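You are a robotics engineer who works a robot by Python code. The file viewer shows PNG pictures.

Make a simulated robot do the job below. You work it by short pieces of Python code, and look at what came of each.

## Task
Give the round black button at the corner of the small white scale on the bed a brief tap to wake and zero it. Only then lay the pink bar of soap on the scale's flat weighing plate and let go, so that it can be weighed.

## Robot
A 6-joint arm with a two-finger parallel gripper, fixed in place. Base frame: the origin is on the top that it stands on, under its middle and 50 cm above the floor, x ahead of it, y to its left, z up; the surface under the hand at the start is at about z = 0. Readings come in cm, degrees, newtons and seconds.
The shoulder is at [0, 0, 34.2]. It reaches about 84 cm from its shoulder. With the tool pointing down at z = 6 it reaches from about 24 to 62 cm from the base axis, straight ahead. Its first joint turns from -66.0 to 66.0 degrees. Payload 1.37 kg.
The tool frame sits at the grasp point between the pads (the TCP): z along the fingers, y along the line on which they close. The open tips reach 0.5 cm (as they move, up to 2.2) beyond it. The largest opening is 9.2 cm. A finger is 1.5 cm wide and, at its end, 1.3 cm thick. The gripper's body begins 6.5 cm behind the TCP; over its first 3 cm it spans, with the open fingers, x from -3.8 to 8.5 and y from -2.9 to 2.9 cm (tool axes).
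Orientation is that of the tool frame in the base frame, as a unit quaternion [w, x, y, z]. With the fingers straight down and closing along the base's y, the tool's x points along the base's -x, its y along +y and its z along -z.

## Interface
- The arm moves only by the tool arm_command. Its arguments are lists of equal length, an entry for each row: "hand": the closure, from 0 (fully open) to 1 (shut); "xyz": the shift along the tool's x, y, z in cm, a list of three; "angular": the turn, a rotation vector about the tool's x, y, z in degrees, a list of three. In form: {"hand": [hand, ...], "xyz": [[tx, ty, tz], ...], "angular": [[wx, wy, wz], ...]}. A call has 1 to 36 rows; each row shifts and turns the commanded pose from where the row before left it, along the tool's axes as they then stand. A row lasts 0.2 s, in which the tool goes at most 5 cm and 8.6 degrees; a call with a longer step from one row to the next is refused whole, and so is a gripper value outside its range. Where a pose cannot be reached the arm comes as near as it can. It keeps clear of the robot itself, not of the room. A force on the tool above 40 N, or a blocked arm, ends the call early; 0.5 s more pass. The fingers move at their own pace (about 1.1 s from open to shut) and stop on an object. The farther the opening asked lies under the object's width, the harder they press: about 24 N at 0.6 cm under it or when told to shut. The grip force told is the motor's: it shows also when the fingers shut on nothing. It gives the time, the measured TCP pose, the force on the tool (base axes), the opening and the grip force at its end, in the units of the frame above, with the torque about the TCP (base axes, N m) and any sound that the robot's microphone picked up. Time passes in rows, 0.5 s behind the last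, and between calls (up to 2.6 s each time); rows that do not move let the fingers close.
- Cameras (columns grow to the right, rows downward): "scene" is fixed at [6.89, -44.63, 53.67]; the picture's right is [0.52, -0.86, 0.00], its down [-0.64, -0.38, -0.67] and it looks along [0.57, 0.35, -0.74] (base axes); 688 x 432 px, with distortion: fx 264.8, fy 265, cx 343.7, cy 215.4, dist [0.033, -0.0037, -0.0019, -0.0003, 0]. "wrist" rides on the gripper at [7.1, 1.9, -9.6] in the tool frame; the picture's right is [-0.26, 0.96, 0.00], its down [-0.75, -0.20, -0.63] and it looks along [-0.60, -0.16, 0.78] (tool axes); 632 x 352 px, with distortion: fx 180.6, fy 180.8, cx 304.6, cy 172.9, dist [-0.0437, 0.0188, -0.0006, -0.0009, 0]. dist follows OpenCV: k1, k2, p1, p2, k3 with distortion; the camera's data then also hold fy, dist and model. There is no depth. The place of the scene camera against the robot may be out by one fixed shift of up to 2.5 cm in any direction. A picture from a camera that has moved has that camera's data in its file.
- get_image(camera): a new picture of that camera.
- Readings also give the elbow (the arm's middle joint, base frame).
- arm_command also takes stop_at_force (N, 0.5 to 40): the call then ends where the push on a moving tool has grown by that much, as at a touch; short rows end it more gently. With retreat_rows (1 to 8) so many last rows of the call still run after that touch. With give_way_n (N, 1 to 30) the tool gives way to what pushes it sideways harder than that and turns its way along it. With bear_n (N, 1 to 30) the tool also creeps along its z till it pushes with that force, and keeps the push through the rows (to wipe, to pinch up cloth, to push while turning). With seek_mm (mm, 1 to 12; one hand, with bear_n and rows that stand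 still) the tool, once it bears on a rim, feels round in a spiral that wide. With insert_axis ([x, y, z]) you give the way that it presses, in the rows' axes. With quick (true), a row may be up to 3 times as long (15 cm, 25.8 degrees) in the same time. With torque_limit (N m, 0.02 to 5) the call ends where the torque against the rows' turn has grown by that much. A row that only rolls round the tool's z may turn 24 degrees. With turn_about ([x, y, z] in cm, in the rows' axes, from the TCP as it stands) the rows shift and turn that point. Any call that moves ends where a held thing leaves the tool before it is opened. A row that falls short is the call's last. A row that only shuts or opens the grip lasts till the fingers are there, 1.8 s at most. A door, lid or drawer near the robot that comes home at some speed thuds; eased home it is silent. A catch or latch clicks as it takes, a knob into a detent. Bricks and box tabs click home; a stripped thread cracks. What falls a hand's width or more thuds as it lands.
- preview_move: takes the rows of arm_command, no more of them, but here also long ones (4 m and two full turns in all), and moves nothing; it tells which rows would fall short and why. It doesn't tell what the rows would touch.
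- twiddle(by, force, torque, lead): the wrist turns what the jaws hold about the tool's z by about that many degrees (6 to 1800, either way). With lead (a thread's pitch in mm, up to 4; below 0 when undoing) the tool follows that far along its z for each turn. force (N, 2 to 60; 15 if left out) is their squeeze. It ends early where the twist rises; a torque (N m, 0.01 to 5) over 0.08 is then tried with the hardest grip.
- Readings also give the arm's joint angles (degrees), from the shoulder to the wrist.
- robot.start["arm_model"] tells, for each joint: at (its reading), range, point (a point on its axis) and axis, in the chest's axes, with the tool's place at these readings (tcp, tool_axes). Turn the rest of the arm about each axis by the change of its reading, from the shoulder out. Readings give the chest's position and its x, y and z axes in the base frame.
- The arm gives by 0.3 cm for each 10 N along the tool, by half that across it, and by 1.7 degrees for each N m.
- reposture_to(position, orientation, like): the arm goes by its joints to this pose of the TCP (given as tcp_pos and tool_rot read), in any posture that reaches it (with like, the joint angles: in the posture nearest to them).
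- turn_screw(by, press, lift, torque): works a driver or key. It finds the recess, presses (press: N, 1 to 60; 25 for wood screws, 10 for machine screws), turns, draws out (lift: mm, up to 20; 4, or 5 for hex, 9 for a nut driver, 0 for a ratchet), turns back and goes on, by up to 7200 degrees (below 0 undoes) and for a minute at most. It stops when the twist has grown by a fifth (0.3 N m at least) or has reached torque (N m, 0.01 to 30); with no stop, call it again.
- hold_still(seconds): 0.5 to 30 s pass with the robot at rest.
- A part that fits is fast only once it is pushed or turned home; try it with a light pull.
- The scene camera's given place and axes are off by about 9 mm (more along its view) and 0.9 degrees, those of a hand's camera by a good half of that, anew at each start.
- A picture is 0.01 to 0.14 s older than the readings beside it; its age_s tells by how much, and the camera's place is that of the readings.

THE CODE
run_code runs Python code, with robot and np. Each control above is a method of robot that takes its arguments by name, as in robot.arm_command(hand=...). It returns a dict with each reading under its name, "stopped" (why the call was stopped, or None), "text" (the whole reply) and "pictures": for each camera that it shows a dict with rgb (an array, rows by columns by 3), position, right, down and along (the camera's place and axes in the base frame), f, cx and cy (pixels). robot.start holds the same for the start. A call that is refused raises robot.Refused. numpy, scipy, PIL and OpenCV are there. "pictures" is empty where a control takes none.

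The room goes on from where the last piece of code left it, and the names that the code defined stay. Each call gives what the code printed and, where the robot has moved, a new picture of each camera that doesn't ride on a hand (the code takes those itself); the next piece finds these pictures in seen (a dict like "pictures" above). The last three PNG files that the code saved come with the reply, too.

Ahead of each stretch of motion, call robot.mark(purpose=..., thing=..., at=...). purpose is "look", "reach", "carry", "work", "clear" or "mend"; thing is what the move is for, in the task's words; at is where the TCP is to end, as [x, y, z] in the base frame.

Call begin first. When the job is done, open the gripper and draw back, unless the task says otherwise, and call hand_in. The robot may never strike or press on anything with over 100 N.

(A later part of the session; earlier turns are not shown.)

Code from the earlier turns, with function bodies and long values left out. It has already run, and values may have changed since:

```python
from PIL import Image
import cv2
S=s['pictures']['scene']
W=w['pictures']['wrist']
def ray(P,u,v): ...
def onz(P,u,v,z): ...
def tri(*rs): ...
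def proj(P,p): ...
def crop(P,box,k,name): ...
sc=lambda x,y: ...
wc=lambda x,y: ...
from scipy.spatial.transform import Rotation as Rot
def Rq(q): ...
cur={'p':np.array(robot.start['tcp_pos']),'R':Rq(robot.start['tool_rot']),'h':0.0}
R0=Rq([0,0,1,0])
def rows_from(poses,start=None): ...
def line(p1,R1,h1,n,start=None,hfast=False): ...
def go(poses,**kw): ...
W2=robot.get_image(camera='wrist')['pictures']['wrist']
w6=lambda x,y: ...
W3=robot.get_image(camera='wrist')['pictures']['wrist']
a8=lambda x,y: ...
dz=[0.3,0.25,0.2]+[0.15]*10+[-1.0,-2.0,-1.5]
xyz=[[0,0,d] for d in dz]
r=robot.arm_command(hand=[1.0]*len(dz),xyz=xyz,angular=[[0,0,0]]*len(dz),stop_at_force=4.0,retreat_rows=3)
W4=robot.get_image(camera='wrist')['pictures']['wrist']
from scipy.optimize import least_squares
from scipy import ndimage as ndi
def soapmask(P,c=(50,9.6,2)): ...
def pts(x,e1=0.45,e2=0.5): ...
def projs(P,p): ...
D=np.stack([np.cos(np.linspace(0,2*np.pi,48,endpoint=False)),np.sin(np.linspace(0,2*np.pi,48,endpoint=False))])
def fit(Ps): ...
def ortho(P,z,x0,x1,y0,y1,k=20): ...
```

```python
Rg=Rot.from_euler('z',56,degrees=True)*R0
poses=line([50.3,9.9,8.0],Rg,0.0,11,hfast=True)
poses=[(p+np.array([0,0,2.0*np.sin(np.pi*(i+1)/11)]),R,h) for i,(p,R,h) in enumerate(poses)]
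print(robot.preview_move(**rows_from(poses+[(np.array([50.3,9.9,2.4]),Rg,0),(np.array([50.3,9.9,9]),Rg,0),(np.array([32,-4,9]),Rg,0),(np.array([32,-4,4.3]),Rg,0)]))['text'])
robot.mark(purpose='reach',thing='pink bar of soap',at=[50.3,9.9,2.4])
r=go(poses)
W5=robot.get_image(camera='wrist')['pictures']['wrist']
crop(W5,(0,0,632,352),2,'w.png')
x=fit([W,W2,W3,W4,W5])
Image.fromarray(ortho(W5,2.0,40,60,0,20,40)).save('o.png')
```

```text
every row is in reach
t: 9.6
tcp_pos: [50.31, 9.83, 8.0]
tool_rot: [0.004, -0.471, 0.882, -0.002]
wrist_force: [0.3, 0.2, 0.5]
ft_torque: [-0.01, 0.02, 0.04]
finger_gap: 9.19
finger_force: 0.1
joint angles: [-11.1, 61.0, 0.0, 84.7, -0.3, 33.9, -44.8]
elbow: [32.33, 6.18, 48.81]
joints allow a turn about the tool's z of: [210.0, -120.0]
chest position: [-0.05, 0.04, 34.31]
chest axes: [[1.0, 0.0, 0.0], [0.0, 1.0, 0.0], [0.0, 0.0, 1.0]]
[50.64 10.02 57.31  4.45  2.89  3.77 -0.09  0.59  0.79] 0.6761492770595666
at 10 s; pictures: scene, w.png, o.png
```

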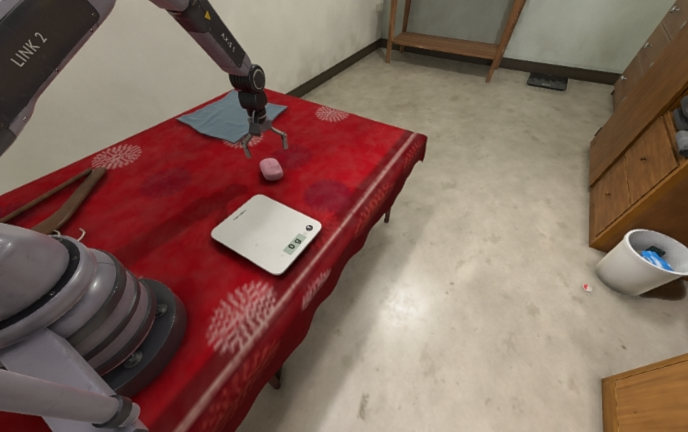

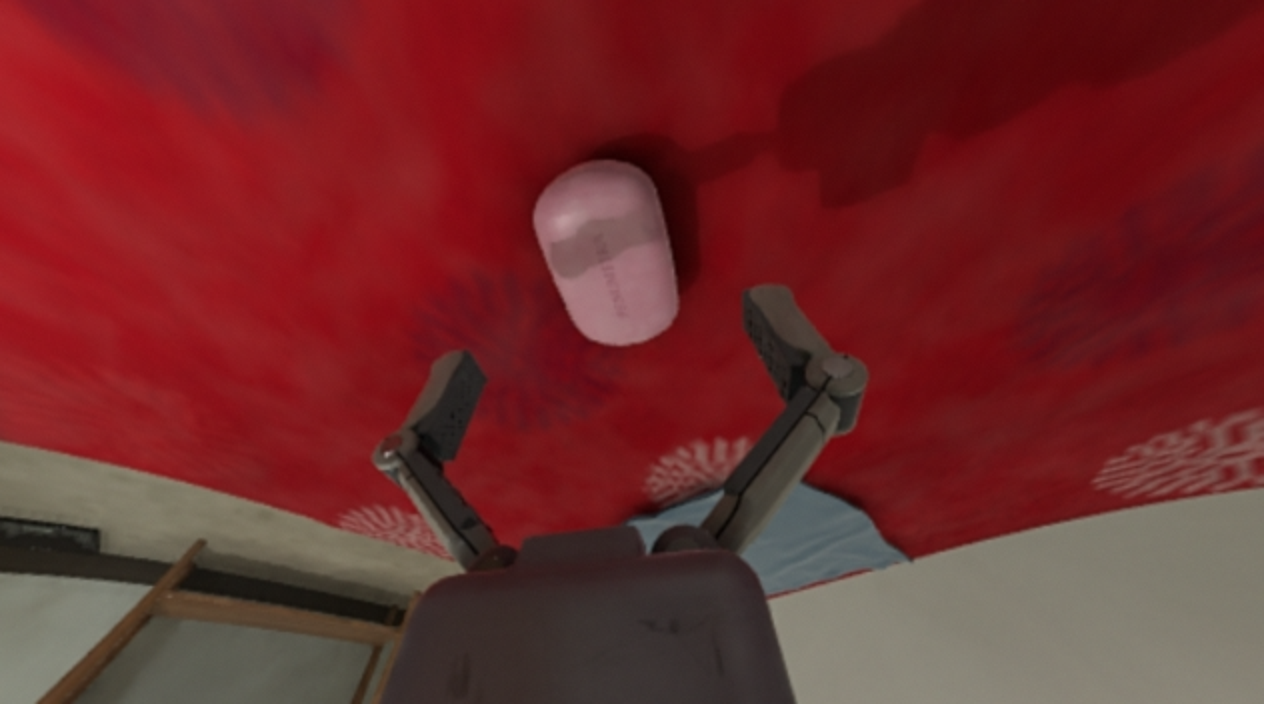

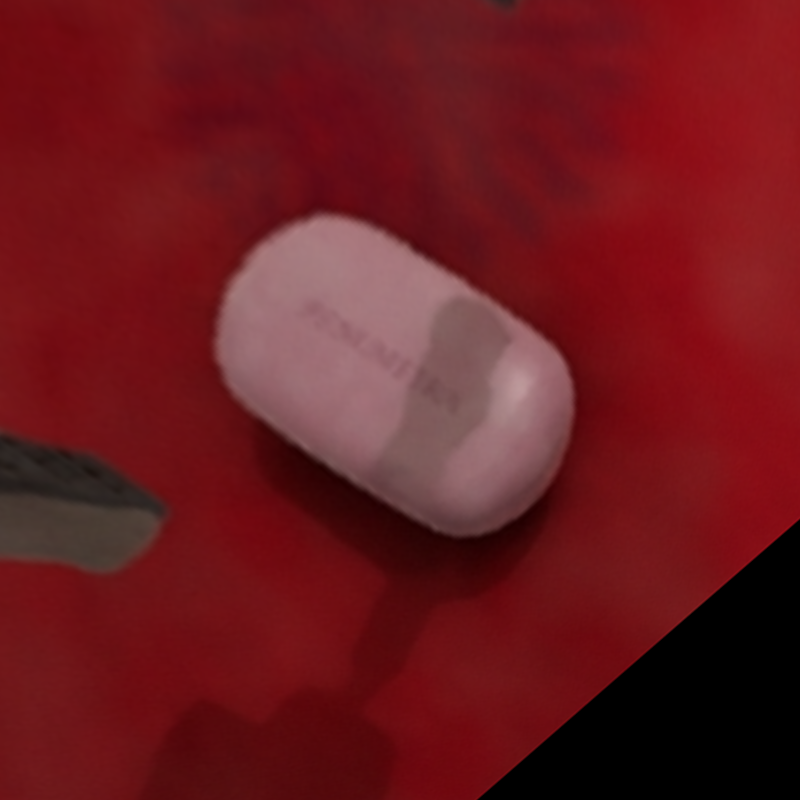

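```python
pg=np.array([50.4,10.15,2.4])
robot.mark(purpose='reach',thing='pink bar of soap',at=pg.tolist())
r=go(line(pg,Rg,0.0,5)+[(pg,Rg,0.2),(pg,Rg,0.7),(pg,Rg,0.7)])
W6=robot.get_image(camera='wrist')['pictures']['wrist']
crop(W6,(0,0,632,352),2,'w.png')
crop(robot.get_image(camera='scene')['pictures']['scene'],(225,110,325,210),8,'s.png')
```

```text
t: 12.6
tcp_pos: [50.56, 10.07, 2.53]
tool_rot: [0.003, -0.47, 0.883, -0.003]
wrist_force: [0.7, -0.3, 1.3]
mean force: [-0.08, -0.09, 0.59]
ft_torque: [-0.07, 0.0, -0.01]
finger_gap: 5.46
finger_force: 23.9
joint angles: [-11.4, 68.3, 0.0, 81.1, -0.3, 30.1, -44.5]
elbow: [34.1, 6.65, 44.78]
joints allow a turn about the tool's z of: [210.0, -120.0]
chest position: [-0.05, 0.04, 34.31]
chest axes: [[1.0, 0.0, 0.0], [0.0, 1.0, 0.0], [0.0, 0.0, 1.0]]
at 13 s; pictures: scene, w.png, s.png
```

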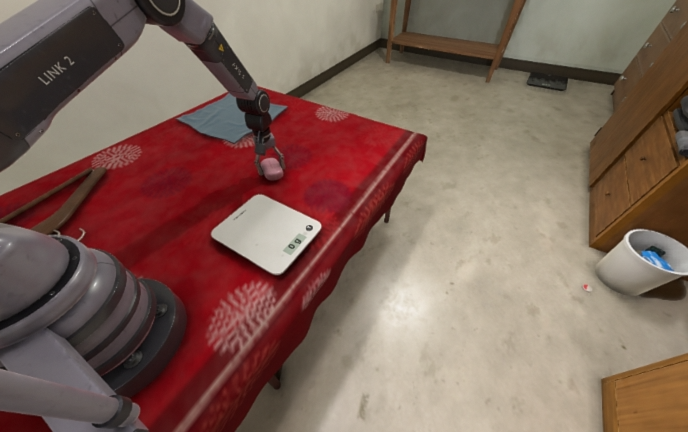

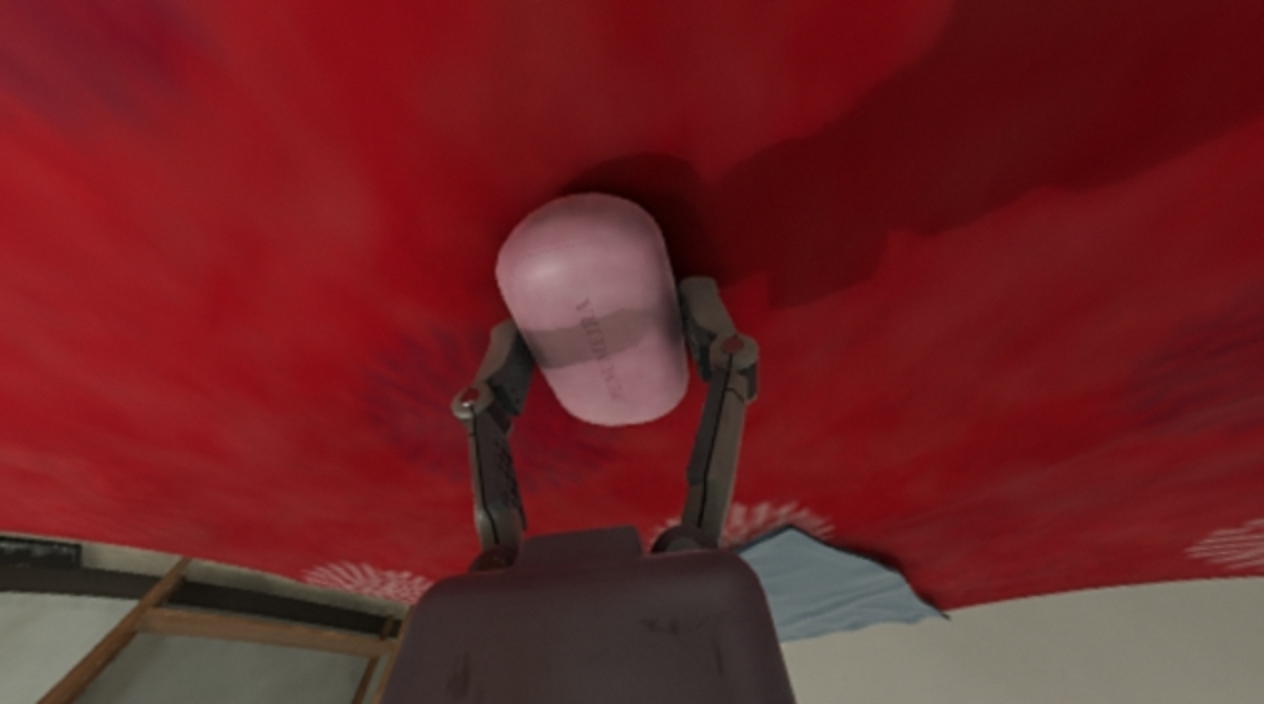

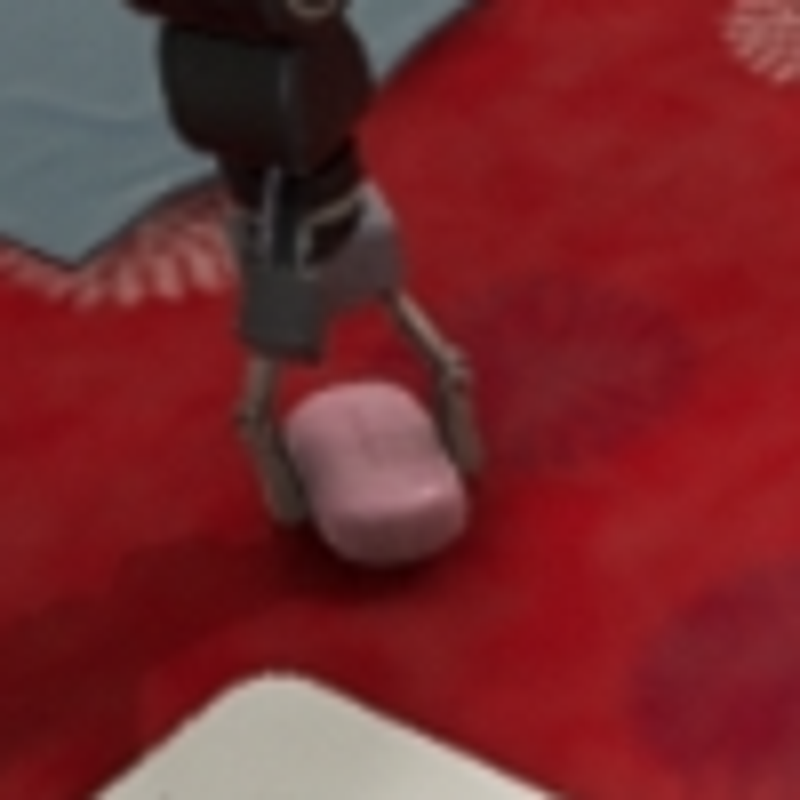

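```python
pp=np.array([32.0,-4.2,5.6])
robot.mark(purpose='carry',thing='pink bar of soap',at=[32.0,-4.2,4.4])
from math import comb
def bez(C,t): n=len(C)-1; return sum(comb(n,i)*t**i*(1-t)**(n-i)*np.array(c) for i,c in enumerate(C))
C=[pg,pg+[0,0,9],pp+[0,0,6],pp]; n=13
poses=[(bez(C,(lambda t:.5*t+.5*t*t*(3-2*t))(i/n)),Rg,0.7) for i in range(1,n+1)]
r=go(poses)
W7=robot.get_image(camera='wrist')['pictures']['wrist']
crop(W7,(0,0,632,352),2,'w.png')
crop(robot.get_image(camera='scene')['pictures']['scene'],(200,160,330,285),7,'s.png')
```

```text
t: 15.7
tcp_pos: [32.07, -4.15, 5.56]
tool_rot: [0.003, -0.47, 0.883, -0.003]
wrist_force: [0.7, 0.1, -1.0]
ft_torque: [-0.06, -0.05, 0.03]
finger_gap: 5.43
finger_force: 23.7
joint angles: [7.4, 53.4, 0.0, 129.5, -0.5, -3.3, -63.1]
elbow: [30.31, -3.93, 53.39]
joints allow a turn about the tool's z of: [250.0, -120.0]
chest position: [-0.05, 0.04, 34.31]
chest axes: [[1.0, 0.0, 0.0], [0.0, 1.0, 0.0], [0.0, 0.0, 1.0]]
at 16 s; pictures: scene, w.png, s.png
```

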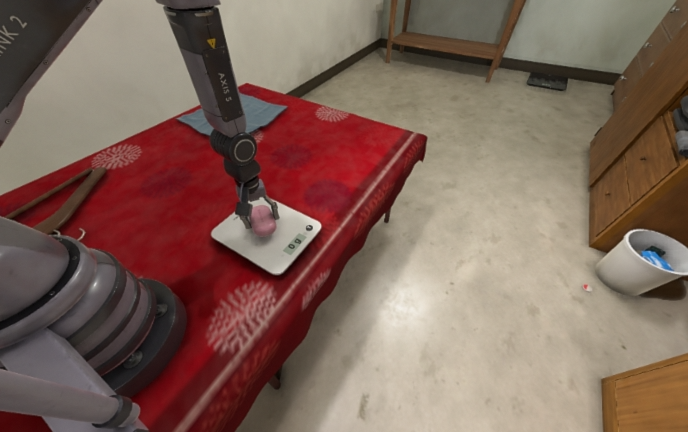

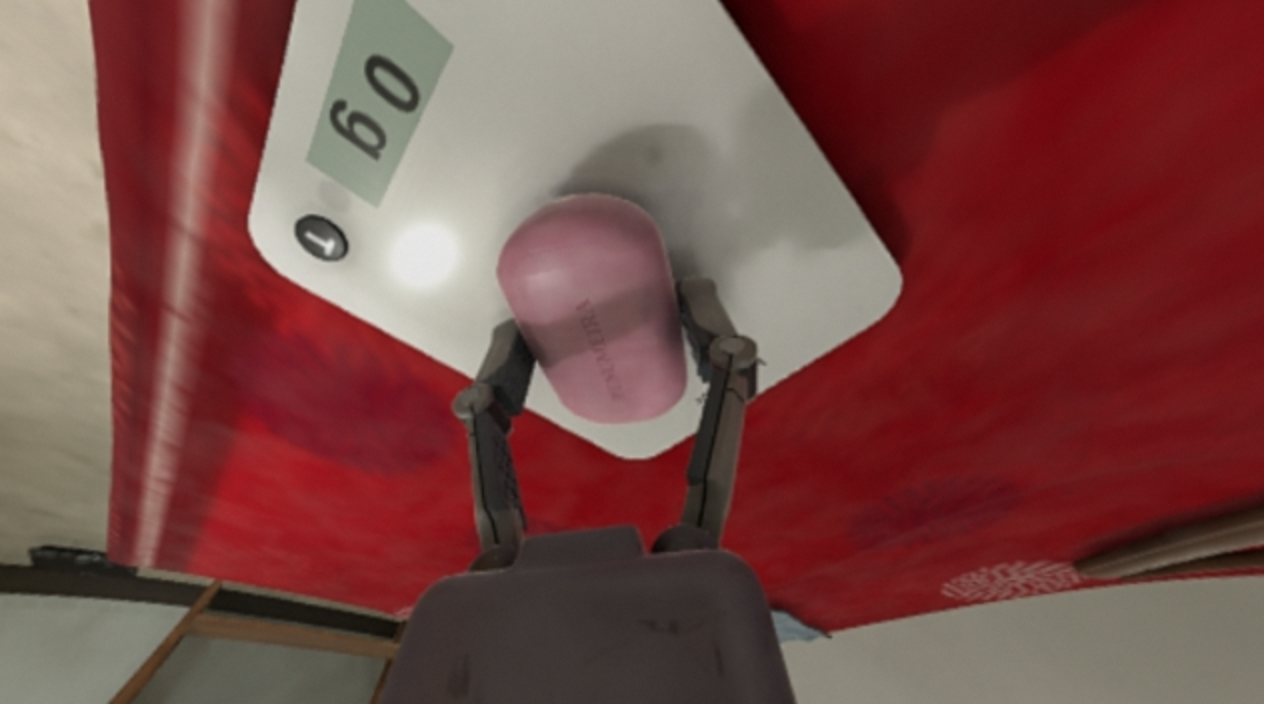

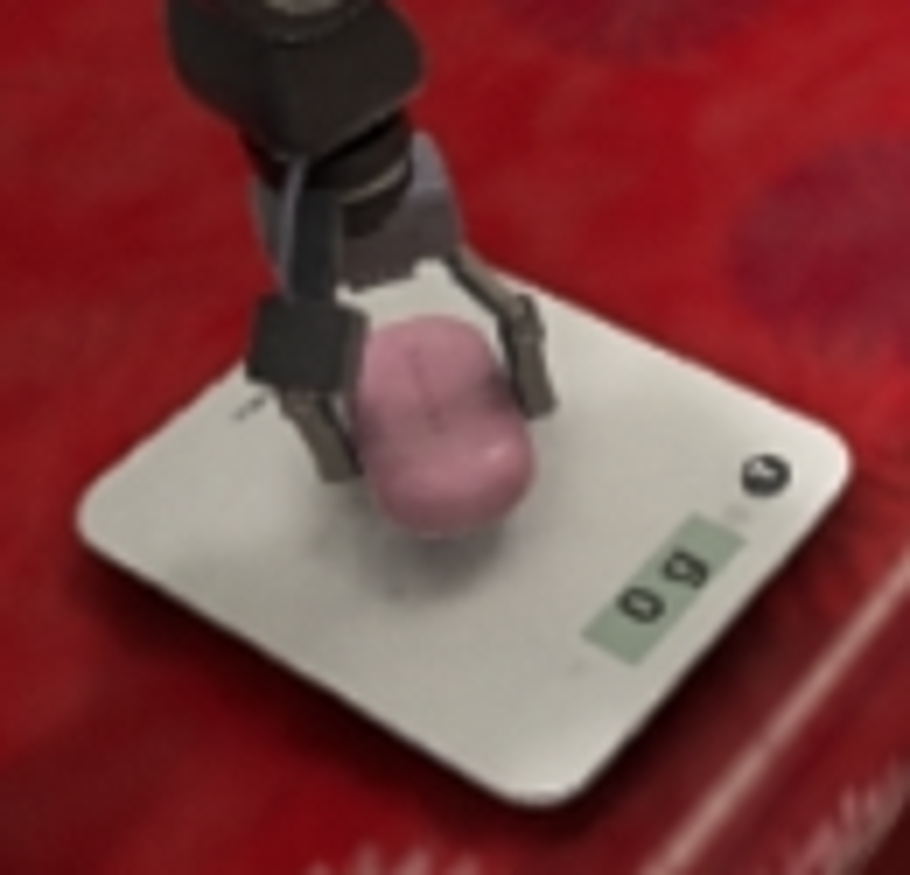

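```python
zs=5.6-np.cumsum([0.3,0.25,0.2]+[0.12]*9)
r=go([(np.array([32.0,-4.2,z]),Rg,0.7) for z in zs],stop_at_force=2.0)
print(r['stopped'])
crop(robot.get_image(camera='wrist')['pictures']['wrist'],(0,0,632,352),2,'w.png')
```

```text
t: 17.9
tcp_pos: [31.94, -4.23, 4.36]
tool_rot: [0.003, -0.47, 0.883, -0.003]
wrist_force: [-0.7, -0.4, 0.0]
ft_torque: [-0.01, 0.02, -0.01]
finger_gap: 5.43
finger_force: 23.9
joint angles: [7.5, 55.4, 0.0, 129.0, -0.2, -4.8, -63.4]
elbow: [30.99, -4.19, 52.0]
joints allow a turn about the tool's z of: [240.0, -110.0]
chest position: [-0.05, 0.04, 34.31]
chest axes: [[1.0, 0.0, 0.0], [0.0, 1.0, 0.0], [0.0, 0.0, 1.0]]
stopped in row 8: the force on the tool changed by as much as was asked; the commanded pose now lies on the row's line, as far along as the tool got
stopped in row 8: the force on the tool changed by as much as was asked; the commanded pose now lies on the row's line, as far along as the tool got
at 18 s; pictures: scene, w.png
```

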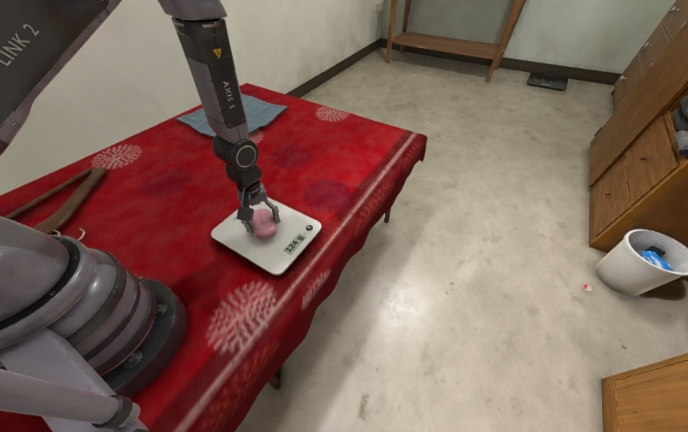

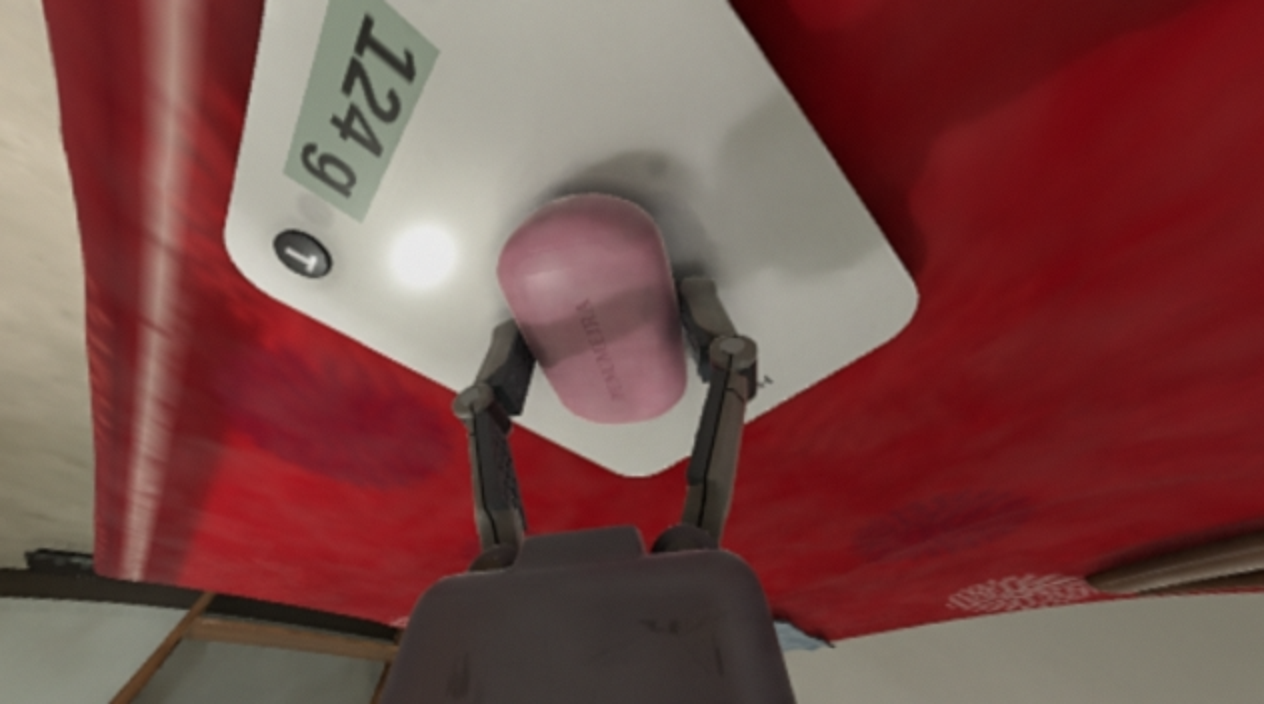

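```python
p0=cur['p'].copy(); Rc=cur['R']; up=p0+[0,0,14]
robot.mark(purpose='clear',thing='pink bar of soap',at=up.tolist())
r=go([(p0,Rc,0.0)]+line(up,Rc,0.0,7,hfast=True))
crop(robot.get_image(camera='wrist')['pictures']['wrist'],(0,0,632,352),2,'w.png')
crop(robot.get_image(camera='scene')['pictures']['scene'],(200,160,330,285),7,'s.png')
```

```text
t: 20.6
tcp_pos: [32.02, -4.3, 18.29]
tool_rot: [0.003, -0.47, 0.883, -0.003]
wrist_force: [0.3, -0.1, -0.2]
ft_torque: [-0.04, -0.01, 0.0]
finger_gap: 9.21
finger_force: 0.1
joint angles: [7.7, 30.2, 0.0, 131.9, 0.1, 17.4, -63.9]
elbow: [20.52, -2.9, 63.63]
joints allow a turn about the tool's z of: [230.0, -110.0]
chest position: [-0.05, 0.04, 34.31]
chest axes: [[1.0, 0.0, 0.0], [0.0, 1.0, 0.0], [0.0, 0.0, 1.0]]
at 21 s; pictures: scene, w.png, s.png
```

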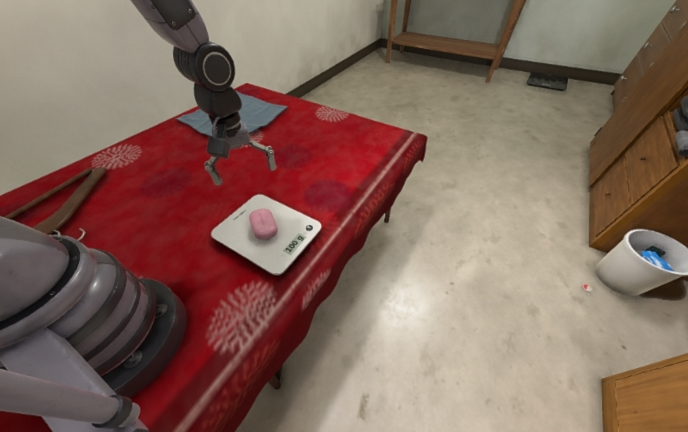

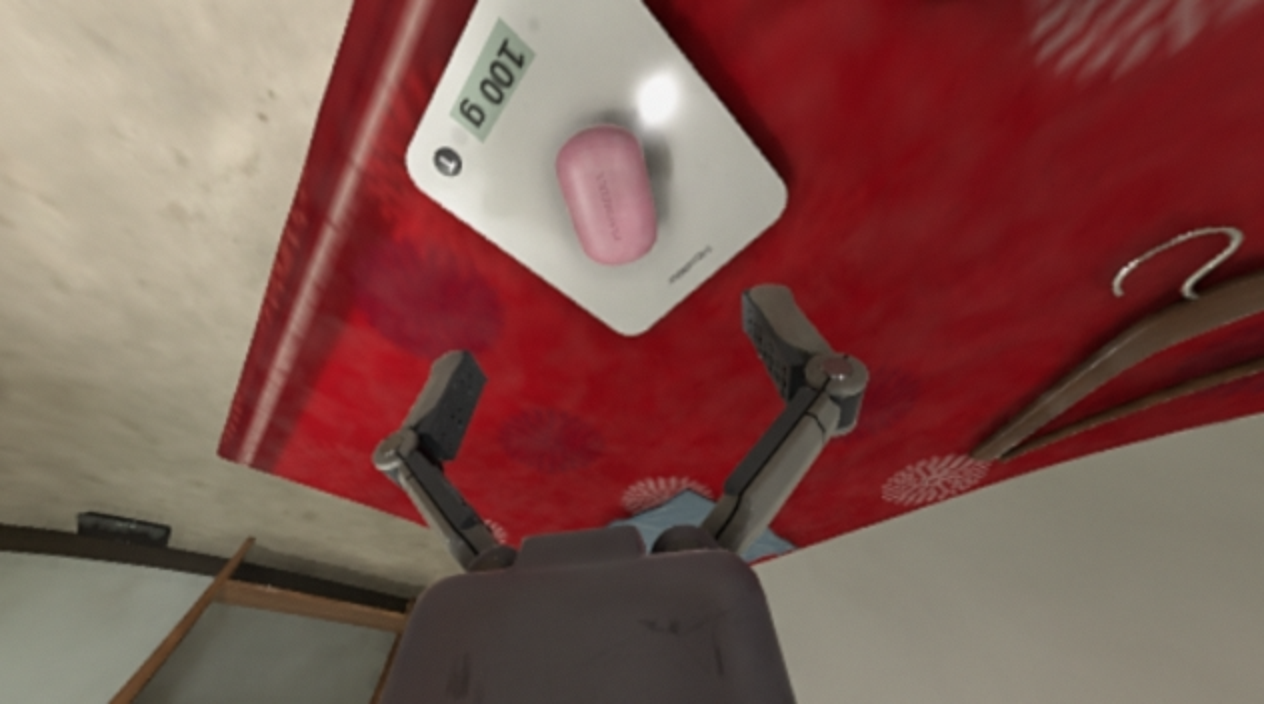

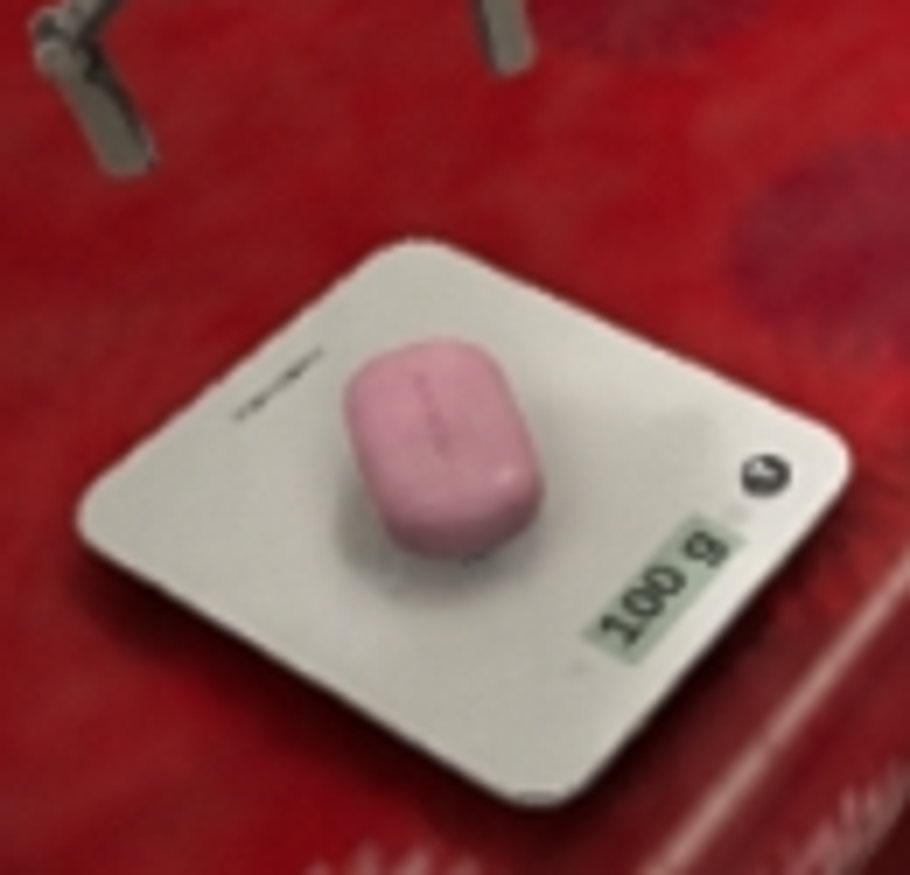

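Request:
hand_in()

```text
Handed in.
```

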